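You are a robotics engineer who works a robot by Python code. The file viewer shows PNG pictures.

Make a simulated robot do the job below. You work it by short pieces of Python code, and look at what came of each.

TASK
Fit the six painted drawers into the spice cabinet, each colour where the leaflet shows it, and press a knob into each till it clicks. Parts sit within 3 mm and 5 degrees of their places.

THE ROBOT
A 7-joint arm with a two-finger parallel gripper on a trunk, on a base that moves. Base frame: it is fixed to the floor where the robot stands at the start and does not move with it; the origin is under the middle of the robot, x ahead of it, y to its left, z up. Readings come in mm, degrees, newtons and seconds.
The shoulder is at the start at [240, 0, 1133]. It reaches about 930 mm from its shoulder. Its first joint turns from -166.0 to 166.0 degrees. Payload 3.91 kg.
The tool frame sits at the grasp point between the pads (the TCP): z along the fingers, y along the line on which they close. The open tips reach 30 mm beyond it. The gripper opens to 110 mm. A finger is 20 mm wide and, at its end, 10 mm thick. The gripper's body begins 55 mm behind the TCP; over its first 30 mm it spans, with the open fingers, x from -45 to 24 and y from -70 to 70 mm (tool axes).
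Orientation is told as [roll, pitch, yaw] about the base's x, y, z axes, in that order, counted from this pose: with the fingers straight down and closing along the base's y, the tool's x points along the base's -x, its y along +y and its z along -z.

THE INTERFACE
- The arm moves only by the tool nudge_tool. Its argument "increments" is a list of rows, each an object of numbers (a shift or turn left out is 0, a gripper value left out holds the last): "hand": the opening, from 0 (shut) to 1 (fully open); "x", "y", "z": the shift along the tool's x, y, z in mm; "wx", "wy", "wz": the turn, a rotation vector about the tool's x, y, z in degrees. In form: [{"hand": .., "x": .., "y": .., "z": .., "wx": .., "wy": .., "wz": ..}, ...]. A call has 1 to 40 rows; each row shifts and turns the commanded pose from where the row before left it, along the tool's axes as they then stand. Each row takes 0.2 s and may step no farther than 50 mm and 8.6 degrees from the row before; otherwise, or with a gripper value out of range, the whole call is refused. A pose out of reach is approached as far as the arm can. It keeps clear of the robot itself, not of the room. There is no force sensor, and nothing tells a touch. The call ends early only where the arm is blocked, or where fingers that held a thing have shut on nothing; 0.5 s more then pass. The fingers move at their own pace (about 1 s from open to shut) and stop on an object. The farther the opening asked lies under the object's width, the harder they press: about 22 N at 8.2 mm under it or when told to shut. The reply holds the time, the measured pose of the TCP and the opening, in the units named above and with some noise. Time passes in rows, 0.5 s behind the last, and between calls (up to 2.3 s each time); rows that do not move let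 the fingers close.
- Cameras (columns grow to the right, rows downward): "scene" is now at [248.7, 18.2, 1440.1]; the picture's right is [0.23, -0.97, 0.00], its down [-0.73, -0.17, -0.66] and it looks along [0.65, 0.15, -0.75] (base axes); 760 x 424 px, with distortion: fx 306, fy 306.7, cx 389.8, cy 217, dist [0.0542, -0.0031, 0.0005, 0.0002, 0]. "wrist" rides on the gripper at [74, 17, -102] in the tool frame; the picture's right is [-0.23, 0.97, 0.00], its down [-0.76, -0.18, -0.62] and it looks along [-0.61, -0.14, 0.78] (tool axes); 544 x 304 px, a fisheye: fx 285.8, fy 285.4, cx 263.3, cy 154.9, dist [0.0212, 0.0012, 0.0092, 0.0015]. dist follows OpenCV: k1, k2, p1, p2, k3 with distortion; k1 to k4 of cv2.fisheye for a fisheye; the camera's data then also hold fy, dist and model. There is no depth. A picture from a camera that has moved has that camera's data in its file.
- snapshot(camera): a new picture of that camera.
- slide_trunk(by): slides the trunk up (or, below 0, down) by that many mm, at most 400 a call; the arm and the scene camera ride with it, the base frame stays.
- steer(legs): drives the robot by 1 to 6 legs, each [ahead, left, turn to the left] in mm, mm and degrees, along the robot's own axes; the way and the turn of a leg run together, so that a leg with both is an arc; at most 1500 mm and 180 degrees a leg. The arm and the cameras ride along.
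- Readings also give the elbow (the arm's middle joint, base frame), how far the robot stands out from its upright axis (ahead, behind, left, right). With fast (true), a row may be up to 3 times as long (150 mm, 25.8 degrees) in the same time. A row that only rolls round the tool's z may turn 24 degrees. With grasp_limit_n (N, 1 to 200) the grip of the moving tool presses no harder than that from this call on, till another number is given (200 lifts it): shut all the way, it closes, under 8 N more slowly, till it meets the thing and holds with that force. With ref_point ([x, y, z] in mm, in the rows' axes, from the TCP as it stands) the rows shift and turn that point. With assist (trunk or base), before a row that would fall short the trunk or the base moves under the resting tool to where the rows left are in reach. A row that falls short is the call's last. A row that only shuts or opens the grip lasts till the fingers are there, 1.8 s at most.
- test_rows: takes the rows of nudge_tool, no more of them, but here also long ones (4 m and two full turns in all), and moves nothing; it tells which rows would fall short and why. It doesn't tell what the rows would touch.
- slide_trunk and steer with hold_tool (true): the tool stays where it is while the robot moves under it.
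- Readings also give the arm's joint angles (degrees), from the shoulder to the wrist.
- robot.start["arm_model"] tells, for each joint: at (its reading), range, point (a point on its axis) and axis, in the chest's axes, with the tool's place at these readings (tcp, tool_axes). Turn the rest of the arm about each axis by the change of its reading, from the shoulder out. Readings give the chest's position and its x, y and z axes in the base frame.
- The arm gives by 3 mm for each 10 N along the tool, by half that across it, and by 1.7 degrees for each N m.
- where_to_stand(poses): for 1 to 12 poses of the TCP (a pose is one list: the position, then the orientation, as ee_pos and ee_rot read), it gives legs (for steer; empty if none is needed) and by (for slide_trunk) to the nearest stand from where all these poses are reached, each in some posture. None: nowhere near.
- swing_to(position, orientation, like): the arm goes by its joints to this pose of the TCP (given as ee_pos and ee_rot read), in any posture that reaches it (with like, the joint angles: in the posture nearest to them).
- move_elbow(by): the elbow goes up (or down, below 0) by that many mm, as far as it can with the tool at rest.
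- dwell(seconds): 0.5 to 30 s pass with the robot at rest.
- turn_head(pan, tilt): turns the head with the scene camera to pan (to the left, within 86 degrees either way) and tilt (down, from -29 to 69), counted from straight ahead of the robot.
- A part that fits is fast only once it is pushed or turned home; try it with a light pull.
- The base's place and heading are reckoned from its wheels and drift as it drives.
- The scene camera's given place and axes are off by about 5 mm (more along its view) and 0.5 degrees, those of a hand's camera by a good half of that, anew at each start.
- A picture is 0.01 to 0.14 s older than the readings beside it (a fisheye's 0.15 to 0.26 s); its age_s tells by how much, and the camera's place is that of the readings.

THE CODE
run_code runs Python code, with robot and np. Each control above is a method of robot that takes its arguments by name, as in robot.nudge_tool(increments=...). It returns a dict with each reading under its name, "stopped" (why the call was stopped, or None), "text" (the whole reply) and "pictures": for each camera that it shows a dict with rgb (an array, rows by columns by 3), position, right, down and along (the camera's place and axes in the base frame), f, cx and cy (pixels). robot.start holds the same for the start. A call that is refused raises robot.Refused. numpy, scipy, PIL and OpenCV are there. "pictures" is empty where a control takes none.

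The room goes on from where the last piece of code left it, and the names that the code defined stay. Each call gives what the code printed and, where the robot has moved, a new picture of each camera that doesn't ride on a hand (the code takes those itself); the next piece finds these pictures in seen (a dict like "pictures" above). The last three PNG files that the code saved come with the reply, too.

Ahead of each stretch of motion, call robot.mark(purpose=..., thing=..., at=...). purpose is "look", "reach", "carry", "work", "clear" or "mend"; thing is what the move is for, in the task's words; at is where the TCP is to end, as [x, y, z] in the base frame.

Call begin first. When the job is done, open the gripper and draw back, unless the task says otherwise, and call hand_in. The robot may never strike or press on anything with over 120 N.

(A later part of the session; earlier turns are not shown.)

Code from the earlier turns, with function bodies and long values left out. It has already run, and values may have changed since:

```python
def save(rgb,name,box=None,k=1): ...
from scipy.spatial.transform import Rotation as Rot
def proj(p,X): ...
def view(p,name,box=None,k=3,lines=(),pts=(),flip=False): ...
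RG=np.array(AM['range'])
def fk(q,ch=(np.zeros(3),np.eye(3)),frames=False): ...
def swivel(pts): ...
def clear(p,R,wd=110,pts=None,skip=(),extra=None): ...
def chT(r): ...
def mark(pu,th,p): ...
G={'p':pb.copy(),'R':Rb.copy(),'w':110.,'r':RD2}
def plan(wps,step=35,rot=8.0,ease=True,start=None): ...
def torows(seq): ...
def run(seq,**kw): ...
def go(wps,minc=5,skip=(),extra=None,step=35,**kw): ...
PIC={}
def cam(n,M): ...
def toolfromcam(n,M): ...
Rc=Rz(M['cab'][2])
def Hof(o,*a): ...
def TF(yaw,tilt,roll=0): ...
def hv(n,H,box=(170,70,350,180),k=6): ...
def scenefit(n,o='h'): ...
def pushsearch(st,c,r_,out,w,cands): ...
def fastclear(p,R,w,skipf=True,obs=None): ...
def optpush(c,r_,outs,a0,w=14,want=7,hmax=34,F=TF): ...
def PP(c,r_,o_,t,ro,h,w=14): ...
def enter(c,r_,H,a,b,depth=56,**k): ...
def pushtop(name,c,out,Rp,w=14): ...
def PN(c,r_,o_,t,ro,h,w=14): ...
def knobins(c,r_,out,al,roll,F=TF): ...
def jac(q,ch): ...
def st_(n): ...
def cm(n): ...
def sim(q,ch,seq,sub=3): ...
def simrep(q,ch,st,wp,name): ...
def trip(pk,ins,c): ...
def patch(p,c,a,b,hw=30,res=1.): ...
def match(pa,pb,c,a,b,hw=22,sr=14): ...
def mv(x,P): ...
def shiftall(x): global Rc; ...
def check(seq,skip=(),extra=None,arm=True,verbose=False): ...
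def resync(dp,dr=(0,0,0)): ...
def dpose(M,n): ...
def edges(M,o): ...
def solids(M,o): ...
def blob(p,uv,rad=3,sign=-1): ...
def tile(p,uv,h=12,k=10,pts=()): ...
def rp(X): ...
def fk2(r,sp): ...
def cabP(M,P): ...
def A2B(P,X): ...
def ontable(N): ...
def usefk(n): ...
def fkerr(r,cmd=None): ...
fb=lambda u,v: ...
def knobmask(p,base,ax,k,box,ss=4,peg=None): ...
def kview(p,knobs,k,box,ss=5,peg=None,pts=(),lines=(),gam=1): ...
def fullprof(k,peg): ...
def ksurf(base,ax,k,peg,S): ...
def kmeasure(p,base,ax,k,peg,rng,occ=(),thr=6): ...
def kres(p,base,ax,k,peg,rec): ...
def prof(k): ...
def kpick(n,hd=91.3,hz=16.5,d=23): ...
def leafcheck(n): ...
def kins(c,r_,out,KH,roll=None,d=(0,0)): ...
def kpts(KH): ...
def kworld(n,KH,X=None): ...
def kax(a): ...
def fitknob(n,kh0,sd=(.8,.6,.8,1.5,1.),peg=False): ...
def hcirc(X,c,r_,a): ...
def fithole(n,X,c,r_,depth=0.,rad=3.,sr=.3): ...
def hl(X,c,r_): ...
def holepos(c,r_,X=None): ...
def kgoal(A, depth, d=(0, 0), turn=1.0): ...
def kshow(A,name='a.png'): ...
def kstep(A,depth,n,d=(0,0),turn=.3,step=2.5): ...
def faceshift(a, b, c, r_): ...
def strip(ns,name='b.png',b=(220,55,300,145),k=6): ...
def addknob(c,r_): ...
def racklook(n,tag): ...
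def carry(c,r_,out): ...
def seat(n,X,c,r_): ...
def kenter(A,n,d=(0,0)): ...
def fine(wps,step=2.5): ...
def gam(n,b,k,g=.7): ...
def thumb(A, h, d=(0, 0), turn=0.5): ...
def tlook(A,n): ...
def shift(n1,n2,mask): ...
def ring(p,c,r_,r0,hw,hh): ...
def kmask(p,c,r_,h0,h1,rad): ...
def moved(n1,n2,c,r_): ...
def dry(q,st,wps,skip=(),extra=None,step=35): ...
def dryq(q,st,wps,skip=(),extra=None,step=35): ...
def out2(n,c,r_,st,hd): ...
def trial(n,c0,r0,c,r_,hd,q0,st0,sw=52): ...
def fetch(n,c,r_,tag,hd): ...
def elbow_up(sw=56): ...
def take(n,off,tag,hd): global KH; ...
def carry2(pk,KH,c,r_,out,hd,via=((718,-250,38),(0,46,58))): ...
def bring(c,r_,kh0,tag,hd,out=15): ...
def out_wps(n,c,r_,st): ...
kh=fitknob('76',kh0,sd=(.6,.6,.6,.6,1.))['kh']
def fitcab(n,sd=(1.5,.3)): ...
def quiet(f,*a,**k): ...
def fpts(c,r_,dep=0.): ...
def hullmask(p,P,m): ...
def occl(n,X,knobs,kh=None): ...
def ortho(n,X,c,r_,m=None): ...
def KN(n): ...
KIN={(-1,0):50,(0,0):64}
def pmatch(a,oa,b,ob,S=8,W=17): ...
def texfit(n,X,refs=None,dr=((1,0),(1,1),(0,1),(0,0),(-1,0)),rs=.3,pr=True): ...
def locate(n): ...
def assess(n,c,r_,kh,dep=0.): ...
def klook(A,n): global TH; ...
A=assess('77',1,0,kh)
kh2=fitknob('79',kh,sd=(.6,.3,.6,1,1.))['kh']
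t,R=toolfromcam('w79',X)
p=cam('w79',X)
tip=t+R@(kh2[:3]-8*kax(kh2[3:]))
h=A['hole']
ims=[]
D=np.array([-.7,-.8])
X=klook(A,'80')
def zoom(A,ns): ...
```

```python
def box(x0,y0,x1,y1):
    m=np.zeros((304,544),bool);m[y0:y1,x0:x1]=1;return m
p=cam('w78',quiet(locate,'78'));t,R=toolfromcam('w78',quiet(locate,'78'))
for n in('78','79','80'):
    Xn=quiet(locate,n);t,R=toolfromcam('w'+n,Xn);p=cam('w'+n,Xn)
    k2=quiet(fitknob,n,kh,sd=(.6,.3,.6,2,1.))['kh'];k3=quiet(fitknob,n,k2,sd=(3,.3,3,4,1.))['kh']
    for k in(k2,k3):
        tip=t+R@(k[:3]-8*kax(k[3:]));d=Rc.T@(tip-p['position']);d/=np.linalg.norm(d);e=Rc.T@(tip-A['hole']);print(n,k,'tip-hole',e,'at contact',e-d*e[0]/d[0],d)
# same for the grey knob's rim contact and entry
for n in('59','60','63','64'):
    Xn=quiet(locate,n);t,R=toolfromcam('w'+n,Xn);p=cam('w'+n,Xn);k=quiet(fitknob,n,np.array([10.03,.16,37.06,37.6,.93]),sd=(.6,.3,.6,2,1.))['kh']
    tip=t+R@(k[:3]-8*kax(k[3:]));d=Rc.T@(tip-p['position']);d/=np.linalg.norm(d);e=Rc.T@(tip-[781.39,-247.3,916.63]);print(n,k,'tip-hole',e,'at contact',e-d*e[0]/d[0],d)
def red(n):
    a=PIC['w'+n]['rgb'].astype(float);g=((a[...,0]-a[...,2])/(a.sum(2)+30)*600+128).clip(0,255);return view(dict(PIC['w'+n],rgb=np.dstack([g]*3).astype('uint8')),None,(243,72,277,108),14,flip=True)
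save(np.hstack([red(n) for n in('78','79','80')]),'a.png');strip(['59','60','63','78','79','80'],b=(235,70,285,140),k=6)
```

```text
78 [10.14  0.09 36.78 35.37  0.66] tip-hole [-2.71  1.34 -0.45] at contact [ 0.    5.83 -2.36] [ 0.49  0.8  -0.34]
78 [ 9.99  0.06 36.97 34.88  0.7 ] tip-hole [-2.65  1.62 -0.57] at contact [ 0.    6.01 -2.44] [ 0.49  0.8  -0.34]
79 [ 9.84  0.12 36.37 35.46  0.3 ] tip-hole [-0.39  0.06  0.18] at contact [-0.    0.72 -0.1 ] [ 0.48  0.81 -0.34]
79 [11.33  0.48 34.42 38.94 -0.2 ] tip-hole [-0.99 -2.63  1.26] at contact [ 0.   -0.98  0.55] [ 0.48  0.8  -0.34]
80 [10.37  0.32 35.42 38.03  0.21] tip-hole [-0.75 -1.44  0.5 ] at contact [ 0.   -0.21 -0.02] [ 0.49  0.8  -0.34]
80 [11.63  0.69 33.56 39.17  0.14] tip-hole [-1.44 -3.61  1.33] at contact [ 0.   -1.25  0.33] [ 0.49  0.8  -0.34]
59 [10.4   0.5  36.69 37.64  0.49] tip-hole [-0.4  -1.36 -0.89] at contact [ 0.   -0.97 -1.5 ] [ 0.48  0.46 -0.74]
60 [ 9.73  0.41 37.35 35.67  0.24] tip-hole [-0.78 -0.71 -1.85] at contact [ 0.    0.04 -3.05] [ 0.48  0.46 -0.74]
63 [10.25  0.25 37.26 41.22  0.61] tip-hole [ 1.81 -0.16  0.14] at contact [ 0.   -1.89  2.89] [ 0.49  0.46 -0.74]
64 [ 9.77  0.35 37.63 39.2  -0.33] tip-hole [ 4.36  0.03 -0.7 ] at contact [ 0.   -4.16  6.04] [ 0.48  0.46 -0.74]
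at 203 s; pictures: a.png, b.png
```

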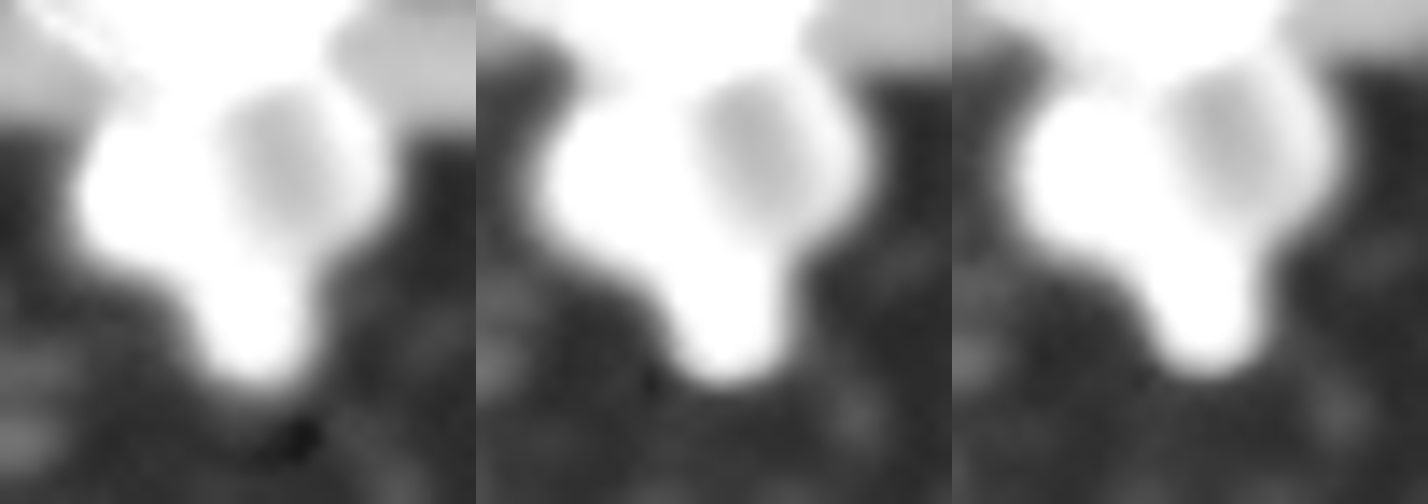

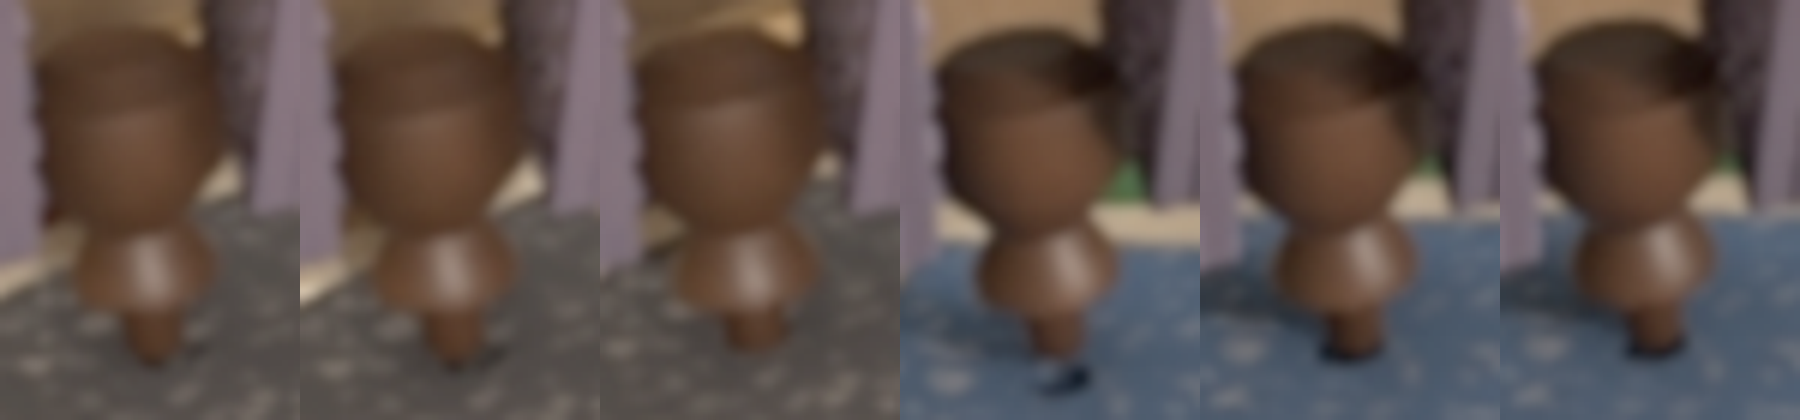

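```python
D=np.array([-2.2,.7]);fine([kgoal(A,-.6,(-.9,-.2),.5),kgoal(A,-1.,D,.5)]);X=klook(A,'81');zoom(A,['78','80','81'])
```

```text
stopped None | p [ 736.7 -195.3  925.7] err [ 0.8 -2.4  0.5] [-0.08  0.1  -0.01] fk [ 0.01 -1.96 -0.04] [-0.09  0.13 -0.03] w 17.9 q [ 139.   20. -109.  132.   74.  -70. -158.] elbow [ 274. -208.  821.] cz 1163.4
tex 81 None vis-fk [ 0.48 -0.92 -1.34] [-0.27  0.14  0.02] vis-cmd [ 0.49 -2.88 -1.39] 162 rms 0.15
edge-tex [-1.56 -1.75  0.69]
foot-hole [-8.57 -1.48 -0.09] tip-hole [-0.57 -1.44 -0.1 ]
at 204 s; pictures: scene, a.png, b.png
```

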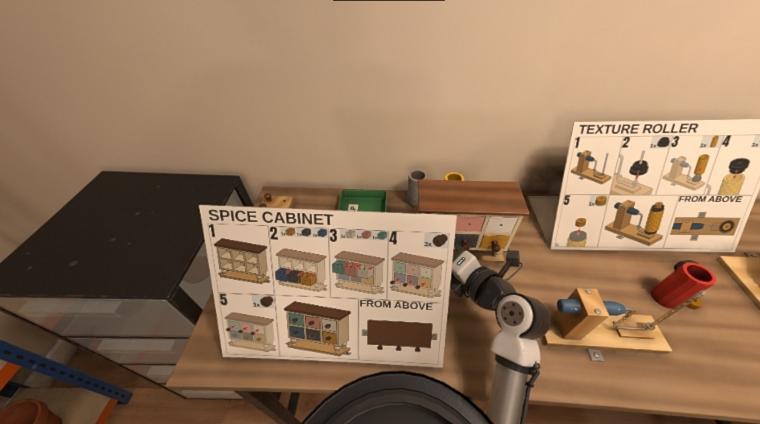

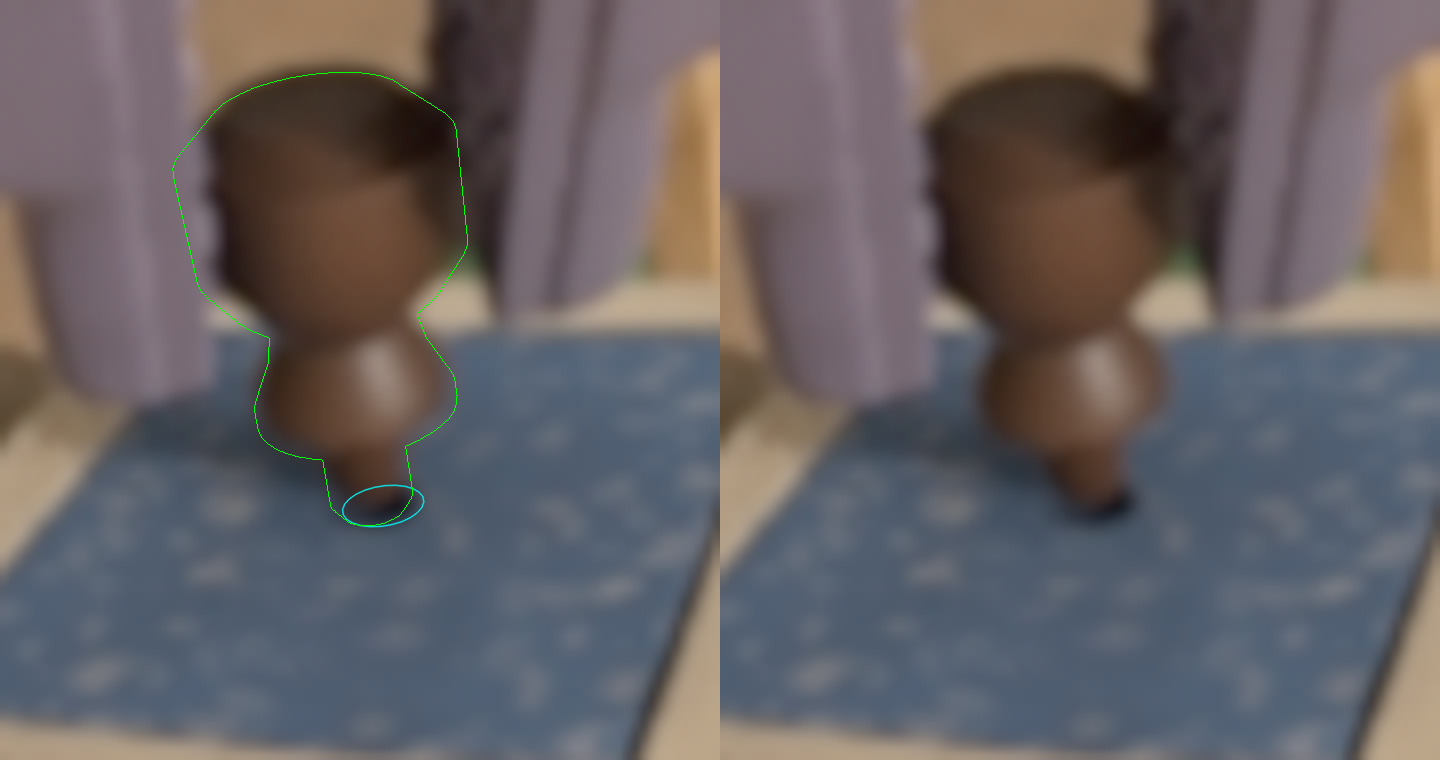

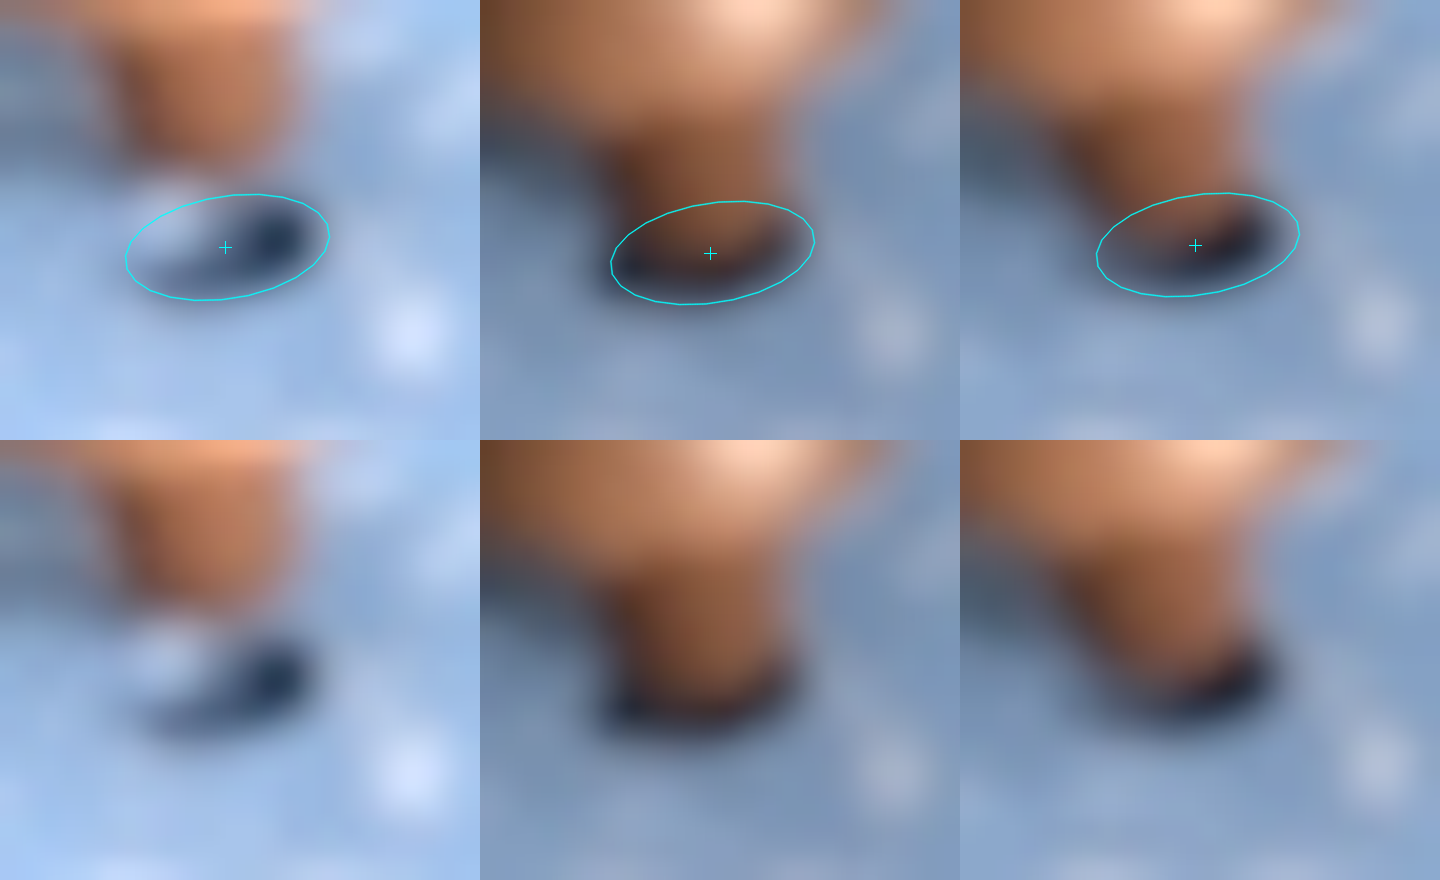

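```python
D=np.array([-2.3,.8]);mark('work','knob',kgoal(A,8,D,.5)[0]);go([kgoal(A,3.5,D,.5)],minc=None,step=2);X=klook(A,'82');zoom(A,['80','81','82'])
```

```text
stopped None | p [ 738.9 -194.5  924.5] err [-1.5 -1.7 -0.8] [-0.14  0.17  0.15] fk [-1.6  -1.45  0.77] [-0.09  0.15  0.21] w 17.9 q [ 138.   19. -108.  131.   73.  -71. -158.] elbow [ 272. -208.  819.] cz 1163.5
tex 82 None vis-fk [-0.64 -2.59 -1.42] [-0.21  0.19 -0.13] vis-cmd [-2.24 -4.04 -0.65] 143 rms 0.17
edge-tex [-0.01  0.06  1.58]
foot-hole [-6.85 -2.64  0.69] tip-hole [ 1.15 -2.59  0.67]
at 205 s; pictures: scene, a.png, b.png
```

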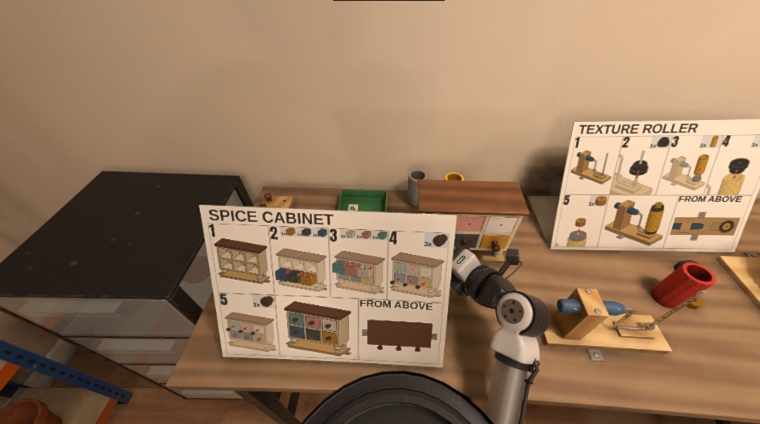

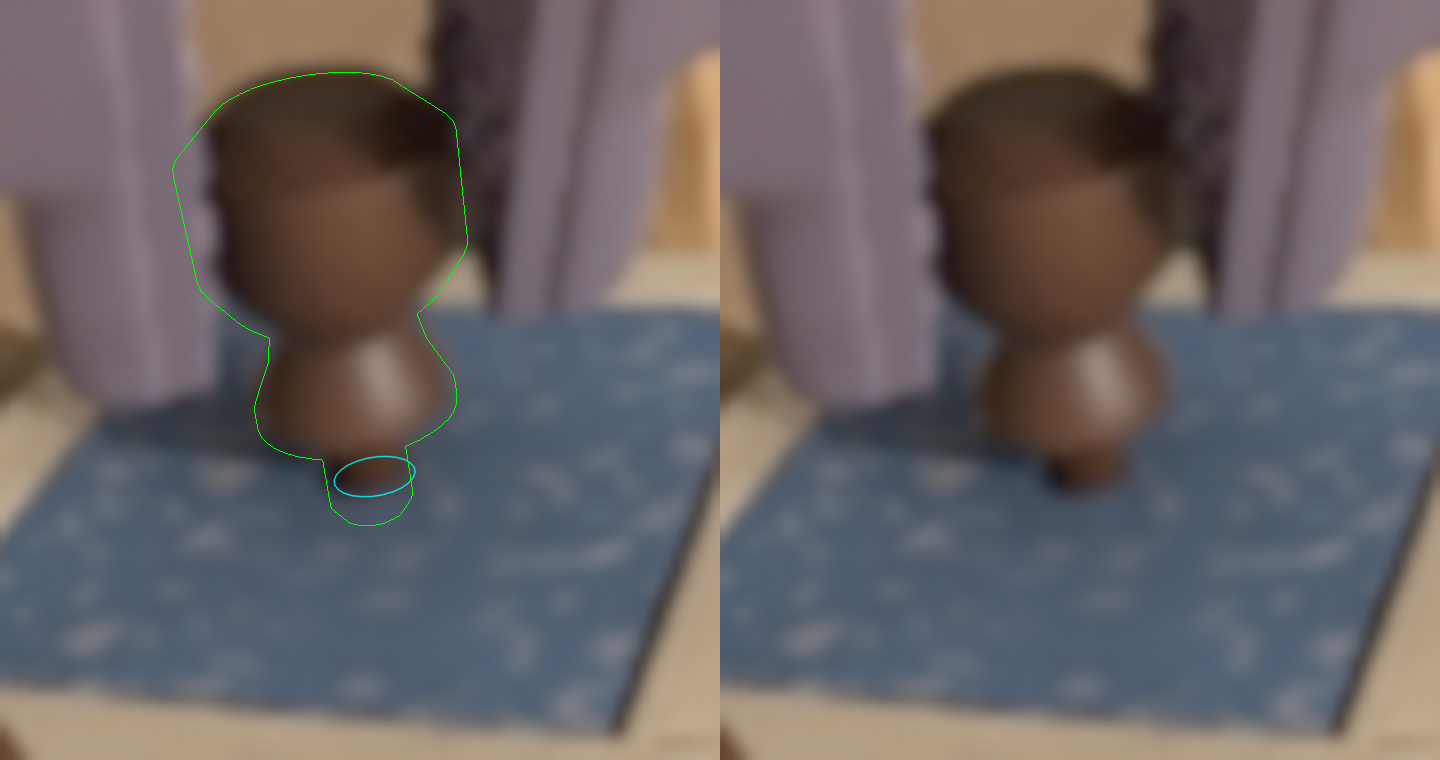

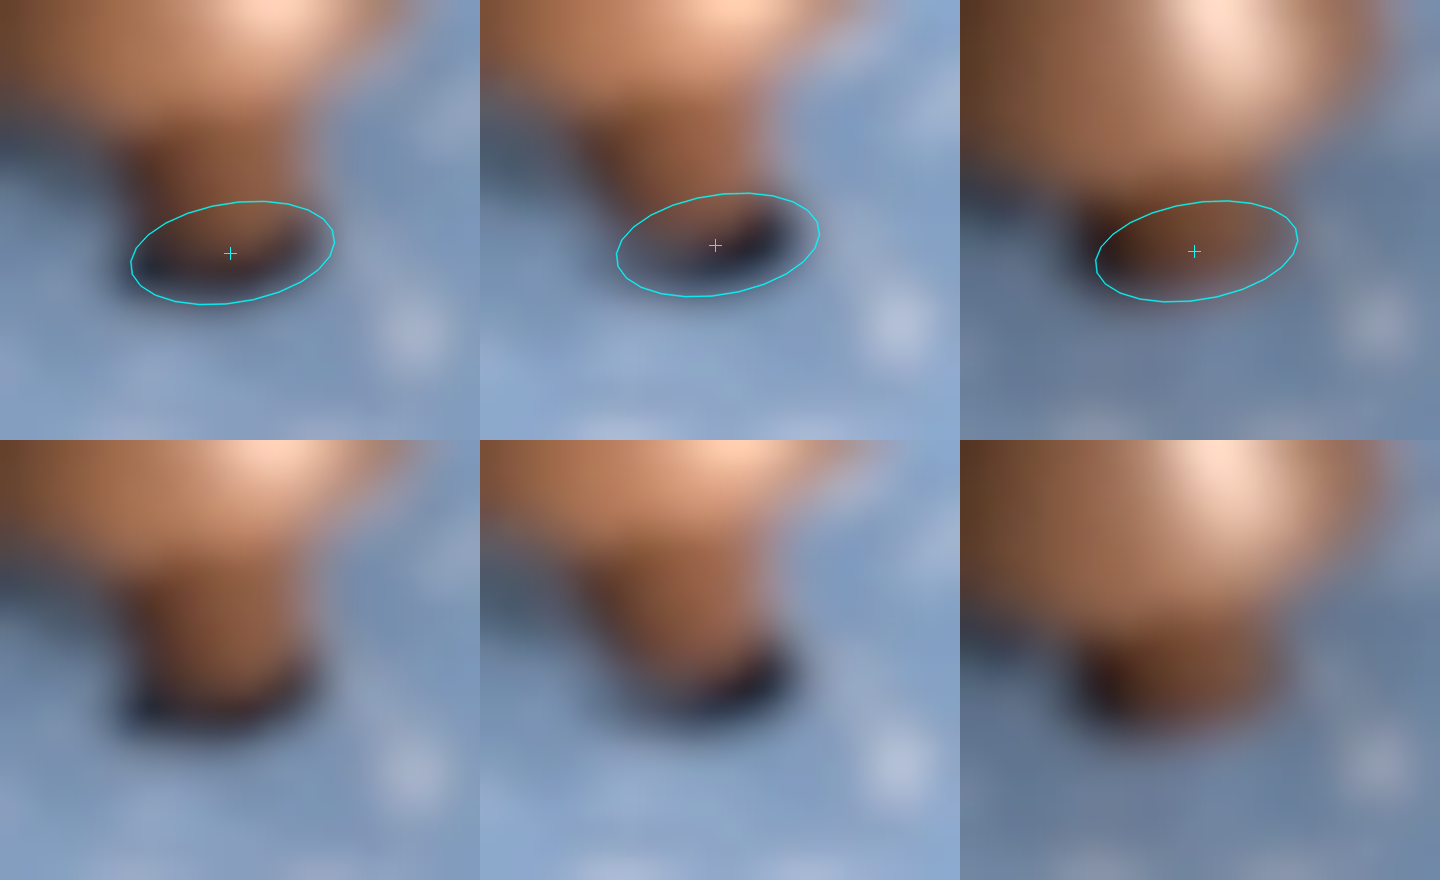

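```python
D=np.array([-1.1,.2]);go([kgoal(A,6,(-1.5,.4),.5),kgoal(A,10,D,.5)],minc=None,step=2.5);X=klook(A,'83');seat('83',X,1,0)
```

```text
stopped None | p [ 743.2 -193.3  925. ] err [-3.7 -1.8  0.3] [-0.14  0.17  0.15] fk [-2.25 -2.42  1.01] [-0.1   0.11  0.12] w 17.9 q [ 136.   18. -107.  131.   72.  -71. -158.] elbow [ 282. -208.  818.] cz 1163.5
tex 83 None vis-fk [-2.05 -2.52 -1.16] [-0.25  0.19 -0.05] vis-cmd [-4.3  -4.95 -0.15] 159 rms 0.19
edge-tex [-0.16 -0.05  1.56]
foot-hole [-2.43 -2.29  0.59] tip-hole [ 5.57 -2.24  0.57]
seat 1 0 [-1.59 -0.06 -0.08  0.02  4.63] 19
at 206 s; pictures: scene, a.png
```

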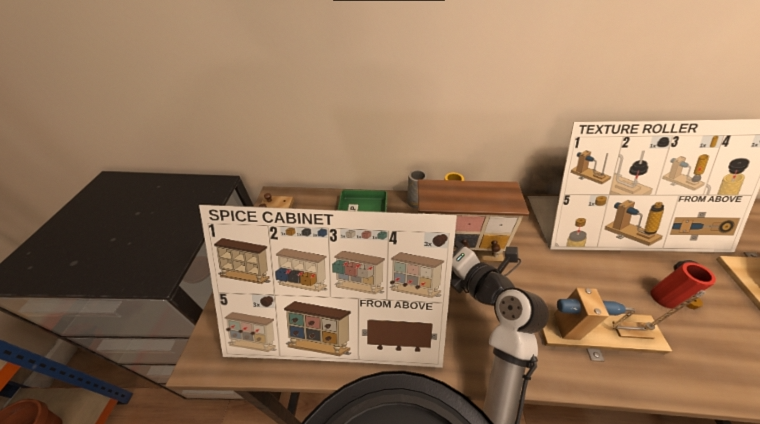

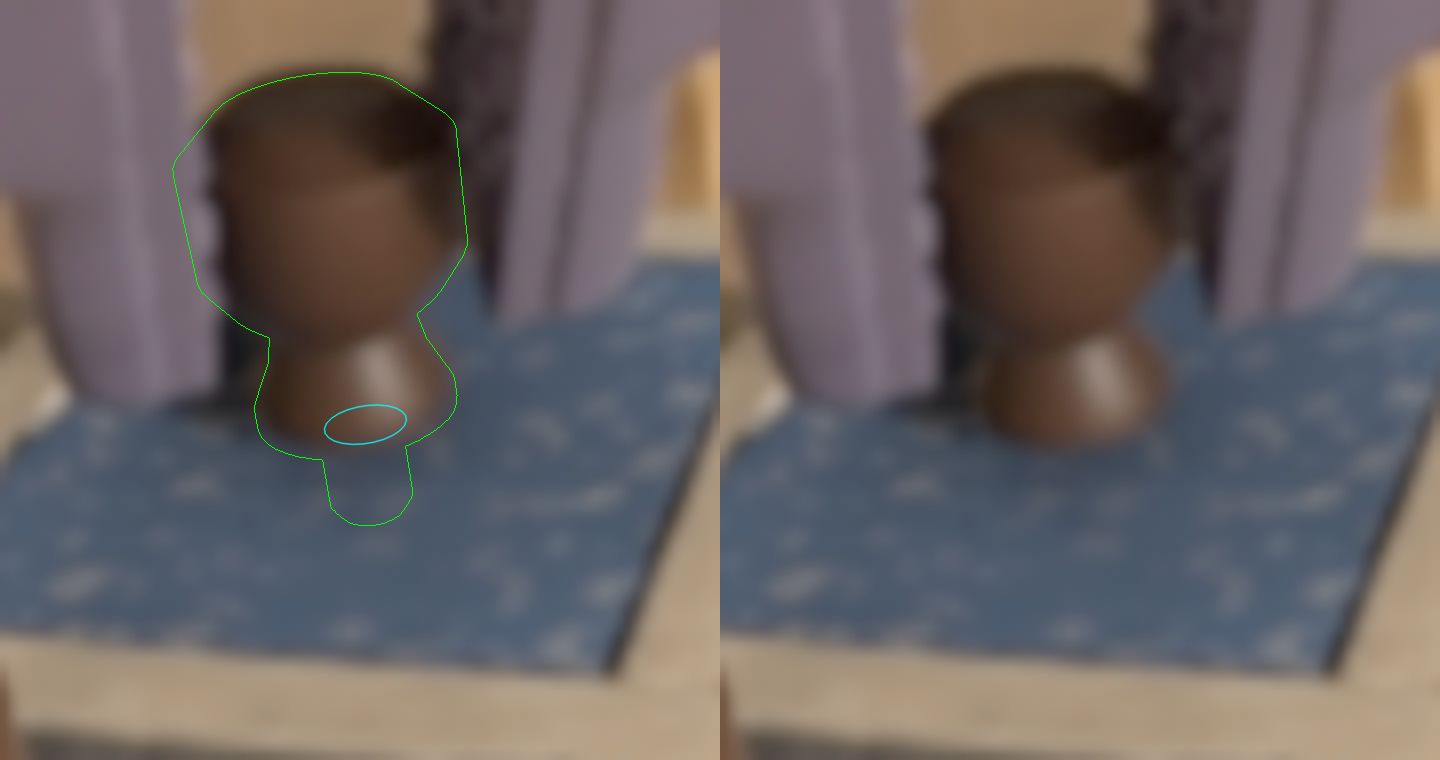

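```python
go([kgoal(A,14.5,D,.5)],minc=None,step=2.5);X=klook(A,'84');seat('84',X,1,0);strip(['65','66','83','84'],b=(225,45,300,120),k=5)
```

```text
stopped None | p [ 747.8 -193.1  925.3] err [-3.6 -1.7  0.6] [-0.21  0.24  0.42] fk [-4.15 -1.62  0.64] [-0.13  0.27  0.45] w 17.6 q [ 135.   18. -106.  130.   72.  -72. -158.] elbow [ 286. -203.  816.] cz 1162.6
tex 84 None vis-fk [-1.36 -3.03 -0.94] [-0.27  0.27 -0.12] vis-cmd [-5.51 -4.65 -0.3 ] 159 rms 0.20
edge-tex [-0.05 -0.02  1.48]
foot-hole [ 0.79 -1.84  0.31] tip-hole [ 8.79 -1.75  0.26]
seat 1 0 [-0.49 -0.12 -0.31  1.47  0.73] 29
at 207 s; pictures: scene, a.png, b.png
```

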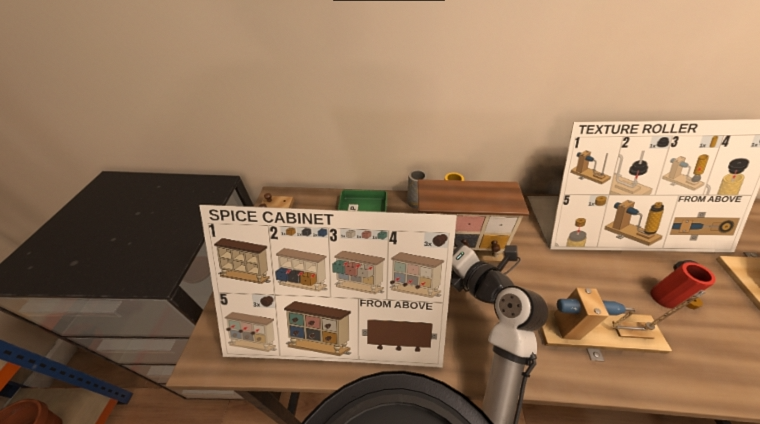

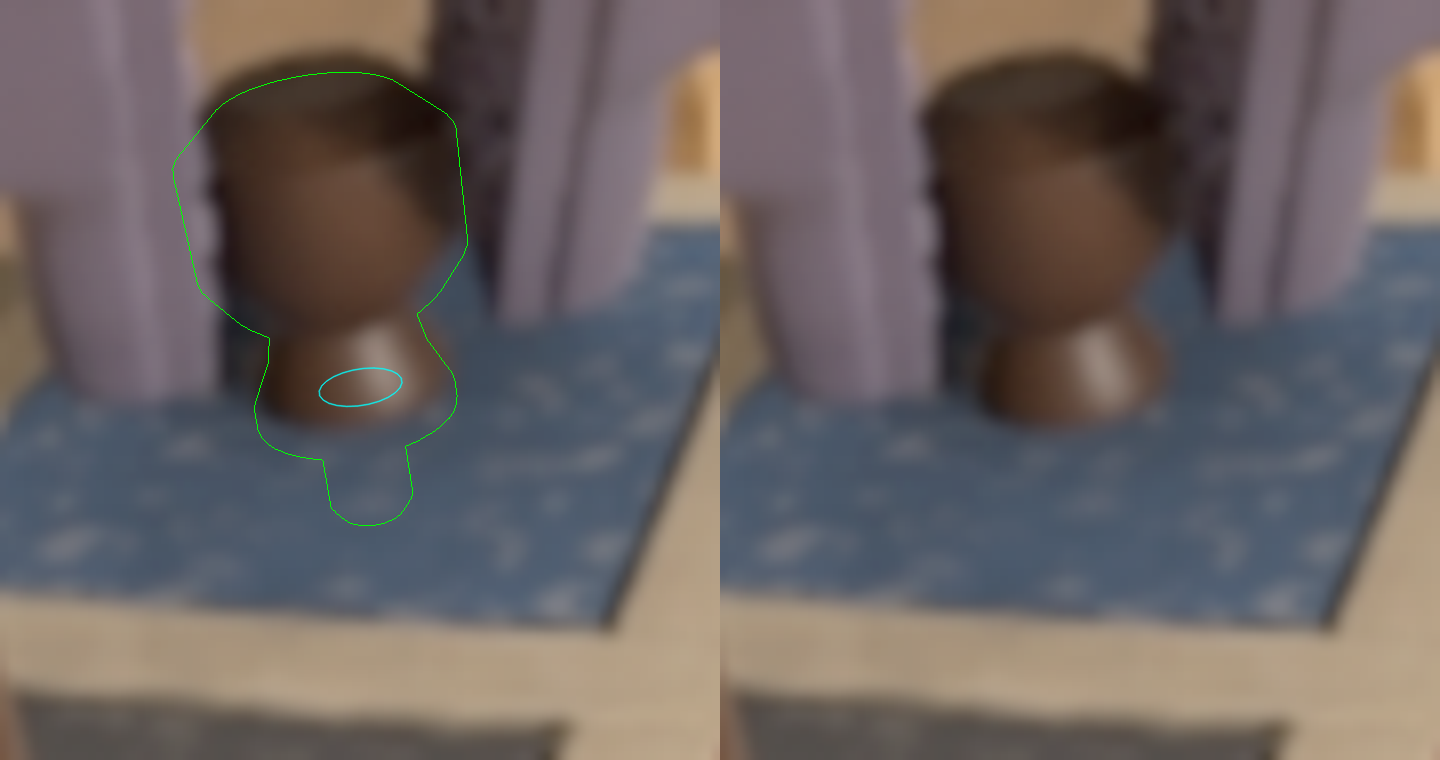

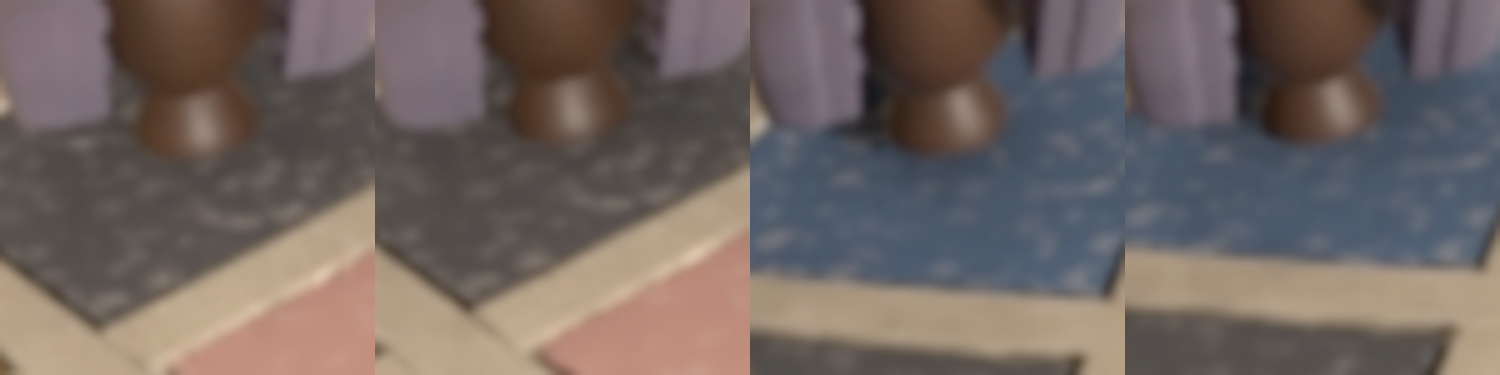

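```python
def moved(n1,n2,c,r_):
    X=quiet(locate,n1);p=cam('w'+n1,X);h=holepos(c,r_);u=(proj(p,h+Rc[:,0])-proj(p,h))[0]
    face=(ring(p,c,r_,0,24,20)>0)&(occl(n1,X,[(c,r_)])==0);foot=kmask(p,c,r_,1,5,5)>0
    for nm,m in(('face',face),('foot',foot)):
        s=shift(n1,n2,m);print(nm,m.sum(),s,'along u mm %.2f'%(s[:2]@u/(u@u)))
go([kgoal(A,6.5,(-2,.6),.5)],minc=None,step=4);X=klook(A,'85');seat('85',X,1,0);moved('84','85',1,0)
```

```text
stopped None | p [ 744.4 -193.8  924.7] err [ 0.9 -1.3 -0.4] [-0.08  0.1   0.09] fk [ 1.15 -0.58  0.14] [0.03 0.03 0.05] w 17.7 q [ 136.   19. -107.  131.   73.  -70. -158.] elbow [ 281. -205.  819.] cz 1163.8
tex 85 None vis-fk [ 0.12 -2.57 -0.89] [-0.3   0.28 -0.07] vis-cmd [ 1.27 -3.14 -0.76] 155 rms 0.19
edge-tex [-0.88 -1.49  0.56]
foot-hole [-0.31 -1.56  0.39] tip-hole [ 7.69 -1.52  0.37]
seat 1 0 not seen
face 749 [0.13 1.13 0.02] along u mm -0.70
foot 264 [0.21 1.35 0.  ] along u mm -0.85
at 208 s; pictures: scene, a.png
```

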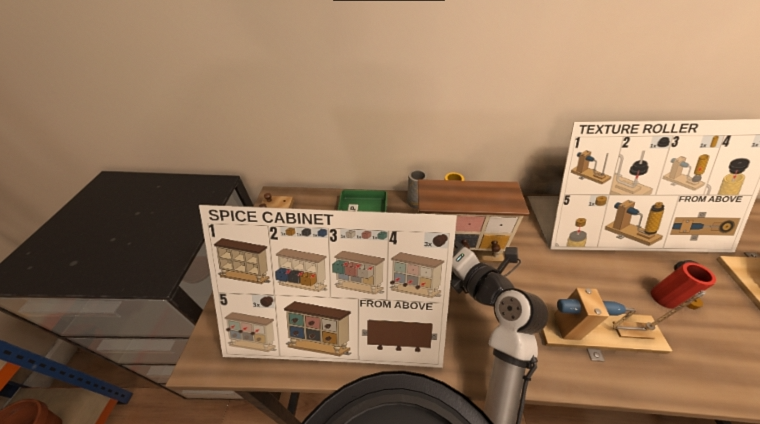

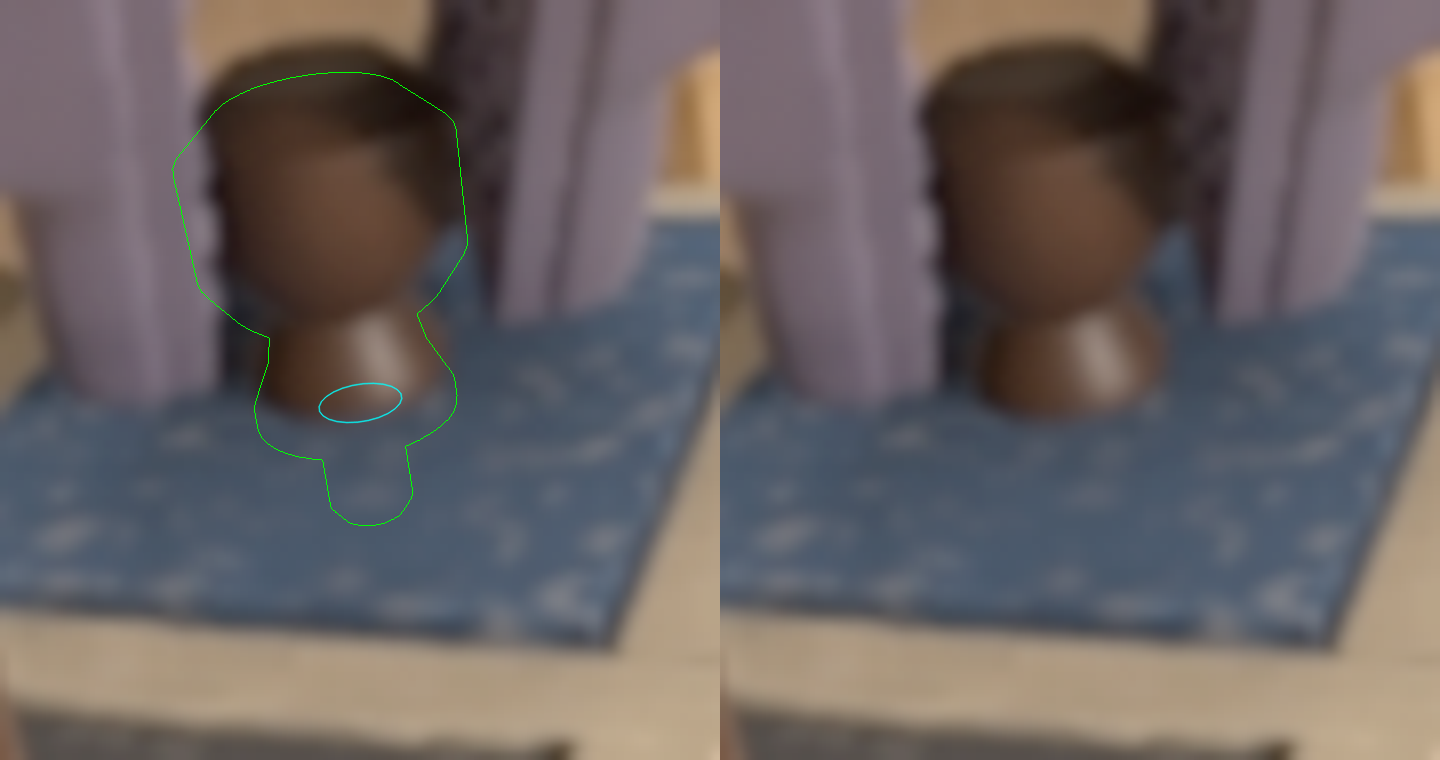

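```python
def shut_release(A,dep,D,n):
    go([kgoal(A,dep,D,.5)],minc=None,step=4);p,R=kgoal(A,dep-2,D,.5);mark('clear','knob',p);run([(p,R,32),(p,R,32)]);G['held']=0;addknob(A['c'],A['r'])
    X=klook(A,n);seat(n,X,A['c'],A['r']);return X
X=shut_release(A,13,(-1.8,.5),'86')
def sim(q,ch,seq,sub=3):
    q=np.array(q,float);out=[]
    for p1,R1,_ in seq:
        for it in range(sub):
            p,R,pts,J=jac(q,ch);e=np.r_[(p1-p)/1000,Rot.from_matrix(R1@R.T).as_rotvec()]*(.5 if it==0 else 1)
            Jp=J.T@np.linalg.inv(J@J.T+1e-6*np.eye(6));mg=.1*(RG[:,1]-RG[:,0]);pull=np.clip(q,RG[:,0]+mg,RG[:,1]-mg)-q
            q=q+np.degrees(Jp@e)+((np.eye(7)-Jp@J)@pull*PULL if it<2 else 0)
        out.append(q.copy())
    return out
ch=chT(G['r']);st0=(G['p'],G['R'],32.);q0=np.array(G['r']['joint angles']);wp=out2('L0',1,0,st0,80);seq=plan(wp)
print(robot.test_rows(increments=torows(seq))['text'])
for PULL in(0,.35):
    for i,(s,q) in enumerate(zip(seq,sim(q0,ch,seq))):
        pts=fk(q,ch)[2];print(i,s[0].round(),q.round(),'sw %.0f'%swivel(pts),pts[3].round(),[c for c in clear(s[0],s[1],32,pts) if c[1] in('fore','upper')][:1])
```

```text
stopped None | p [ 747.5 -195.   925.4] err [-2.4 -2.9  0.4] [-0.06  0.37  0.32] fk [-2.87 -2.19  0.1 ] [-0.11  0.28  0.28] w 17.7 q [ 135.   18. -106.  130.   72.  -71. -158.] elbow [ 285. -204.  821.] cz 1163.1
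stopped None | p [ 747.3 -193.3  925.3] err [-0.6 -1.1  0.3] [-0.1  -0.17 -0.23] fk [ 0.09 -0.33  0.13] [-0.11 -0.19 -0.09] w 32.9 q [ 135.   18. -107.  130.   72.  -70. -158.] elbow [ 284. -204.  820.] cz 1163.7
tex 86 None vis-fk [-0.1  -2.76 -0.95] [-0.23  0.19 -0.02] vis-cmd [-0.01 -3.09 -0.83] 171 rms 0.17
edge-tex [ 0.46  0.49 -0.14]
foot-hole [ 3.   -1.39  0.43] tip-hole [11.   -1.37  0.45]
seat 1 0 [-0.46 -0.27 -0.42  1.08  0.15] 80
every row is in reach
0 [ 738. -193.  925.] [ 138.   20. -109.  132.   74.  -69. -158.] sw 158 [ 271. -210.  822.] [(34.3, 'fore', 'table')]
1 [ 724. -196.  927.] [ 141.   23. -111.  133.   76.  -68. -158.] sw 155 [ 255. -215.  827.] [(43.7, 'fore', 'table')]
2 [ 718. -219.  940.] [ 134.   21. -100.  133.   77.  -76. -158.] sw 157 [ 272. -221.  825.] [(44.5, 'fore', 'handle')]
3 [ 714. -251.  966.] [ 120.   24.  -81.  131.   80.  -81. -157.] sw 155 [ 289. -258.  837.] [(52.6, 'fore', 'handle')]
4 [ 715. -265.  991.] [ 111.   33.  -74.  132.   81.  -82. -151.] sw 148 [ 291. -313.  868.] [(79.1, 'fore', 'post')]
5 [ 717. -276. 1020.] [ 104.   43.  -68.  132.   81.  -84. -144.] sw 141 [ 303. -365.  910.] [(104.4, 'fore', 'post')]
6 [ 721. -284. 1047.] [  99.   52.  -64.  132.   81.  -87. -139.] sw 135 [ 320. -405.  957.] [(124.4, 'fore', 'post')]
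7 [ 727. -288. 1064.] [  95.   60.  -62.  131.   81.  -90. -135.] sw 129 [ 339. -430.  998.] [(138.6, 'fore', 'post')]
8 [ 735. -282. 1070.] [  91.   65.  -62.  130.   79.  -93. -127.] sw 125 [ 360. -442. 1025.] [(142.6, 'fore', 'leaf')]
9 [ 750. -258. 1075.] [  85.   69.  -63.  130.   76.  -96. -116.] sw 121 [ 396. -447. 1052.] [(122.1, 'fore', 'leaf')]
10 [ 769. -223. 1078.] [  77.   74.  -64.  129.   74.  -99. -103.] sw 116 [ 446. -442. 1081.] [(100.9, 'fore', 'leaf')]
11 [ 789. -183. 1081.] [  67.   79.  -66.  125.   73. -104.  -91.] sw 112 [ 501. -425. 1109.] [(83.4, 'fore', 'leaf')]
12 [ 805. -145. 1082.] [  59.   83.  -68.  121.   74. -108.  -82.] sw 108 [ 549. -397. 1131.] [(70.0, 'fore', 'leaf')]
13 [ 815. -115. 1082.] [  53.   83.  -68.  116.   76. -110.  -74.] sw 108 [ 579. -373. 1136.] [(60.2, 'fore', 'leaf')]
14 [ 824.  -86. 1081.] [  48.   82.  -66.  112.   79. -110.  -68.] sw 110 [ 597. -354. 1129.] [(49.6, 'fore', 'leaf')]
15 [ 833.  -58. 1080.] [  44.   81.  -65.  108.   81. -109.  -61.] sw 113 [ 613. -335. 1122.] [(37.2, 'fore', 'leaf')]
16 [ 841.  -29. 1078.] [  41.   80.  -64.  104.   83. -107.  -55.] sw 115 [ 625. -317. 1114.] [(23.8, 'fore', 'leaf')]
17 [ 848.   -1. 1075.] [  38.   78.  -63.  101.   84. -105.  -50.] sw 117 [ 635. -300. 1104.] [(9.2, 'fore', 'leaf')]
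18 [ 855.   26. 1072.] [  35.   76.  -61.   99.   85. -102.  -44.] sw 120 [ 642. -285. 1093.] [(-6.1, 'fore', 'leaf')]
19 [ 860.   53. 1067.] [ 33.  74. -60.  97.  85. -99. -38.] sw 122 [ 646. -270. 1081.] [(-21.4, 'fore', 'leaf')]
20 [ 864.   80. 1062.] [ 30.  72. -59.  96.  85. -95. -33.] sw 124 [ 649. -257. 1067.] [(-34.9, 'fore', 'leaf')]
21 [ 866.  107. 1056.] [ 29.  69. -59.  96.  84. -91. -27.] sw 127 [ 649. -245. 1051.] [(-38.3, 'fore', 'leaf')]
22 [ 866.  120. 1052.] [ 28.  67. -58.  96.  83. -89. -24.] sw 128 [ 648. -240. 1042.] [(-36.4, 'fore', 'leaf')]
0 [ 738. -193.  925.] [ 136.   23. -108.  132.   74.  -67. -157.] sw 155 [ 265. -222.  827.] [(37.2, 'fore', 'table')]
1 [ 724. -196.  927.] [ 137.   27. -110.  133.   77.  -64. -157.] sw 150 [ 244. -238.  838.] [(49.4, 'fore', 'table')]
2 [ 718. -219.  940.] [ 131.   30. -100.  133.   80.  -68. -156.] sw 148 [ 248. -262.  847.] [(44.5, 'fore', 'handle')]
3 [ 714. -251.  966.] [ 122.   34.  -87.  131.   85.  -71. -155.] sw 144 [ 257. -299.  866.] [(52.6, 'fore', 'handle')]
4 [ 715. -265.  991.] [ 114.   42.  -80.  132.   84.  -73. -150.] sw 138 [ 265. -345.  899.] [(81.5, 'fore', 'post')]
5 [ 717. -276. 1020.] [ 108.   51.  -74.  132.   84.  -76. -143.] sw 132 [ 280. -390.  943.] [(111.4, 'fore', 'post')]
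6 [ 721. -284. 1047.] [ 102.   59.  -69.  132.   84.  -79. -138.] sw 127 [ 299. -424.  990.] [(137.3, 'fore', 'post')]
7 [ 727. -288. 1064.] [  98.   66.  -67.  131.   84.  -83. -134.] sw 121 [ 319. -446. 1033.] [(153.6, 'fore', 'leaf')]
8 [ 735. -282. 1070.] [  94.   71.  -67.  130.   82.  -86. -126.] sw 117 [ 340. -456. 1061.] [(142.6, 'fore', 'leaf')]
9 [ 750. -258. 1075.] [  88.   76.  -67.  130.   79.  -89. -114.] sw 113 [ 379. -460. 1090.] [(122.7, 'fore', 'leaf')]
10 [ 769. -223. 1078.] [  80.   81.  -69.  129.   78.  -92. -101.] sw 108 [ 431. -454. 1121.] [(105.8, 'fore', 'leaf')]
11 [ 789. -183. 1081.] [ 70.  86. -70. 125.  78. -96. -90.] sw 103 [ 487. -436. 1151.] [(94.4, 'fore', 'leaf')]
12 [ 805. -145. 1082.] [ 62.  91. -73. 121.  79. -99. -79.] sw 98 [ 535. -409. 1180.] [(89.8, 'fore', 'leaf')]
13 [ 815. -115. 1082.] [  56.   94.  -74.  116.   83. -100.  -72.] sw 95 [ 563. -386. 1195.] [(89.7, 'fore', 'leaf')]
14 [ 824.  -86. 1081.] [ 52.  94. -75. 112.  88. -98. -66.] sw 95 [ 580. -371. 1198.] [(87.8, 'fore', 'leaf')]
15 [ 833.  -58. 1080.] [ 49.  94. -75. 108.  91. -96. -60.] sw 96 [ 596. -356. 1196.] [(83.1, 'fore', 'leaf')]
16 [ 841.  -29. 1078.] [ 46.  93. -75. 104.  94. -93. -55.] sw 97 [ 609. -341. 1190.] [(74.8, 'fore', 'leaf')]
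17 [ 848.   -1. 1075.] [ 43.  91. -75. 101.  95. -91. -49.] sw 99 [ 621. -327. 1179.] [(63.2, 'fore', 'leaf')]
18 [ 855.   26. 1072.] [ 40.  89. -74.  99.  97. -88. -44.] sw 101 [ 631. -314. 1167.] [(49.4, 'fore', 'leaf')]
19 [ 860.   53. 1067.] [ 38.  87. -74.  97.  97. -85. -39.] sw 103 [ 638. -303. 1153.] [(34.4, 'fore', 'leaf')]
20 [ 864.   80. 1062.] [ 36.  84. -73.  96.  97. -81. -33.] sw 106 [ 644. -292. 1138.] [(17.7, 'fore', 'leaf')]
21 [ 866.  107. 1056.] [ 35.  82. -73.  96.  97. -77. -27.] sw 108 [ 648. -283. 1122.] [(0.3, 'fore', 'leaf')]
22 [ 866.  120. 1052.] [ 34.  80. -73.  96.  96. -75. -24.] sw 109 [ 649. -279. 1114.] [(-8.6, 'fore', 'leaf')]
at 210 s; pictures: scene, a.png
```

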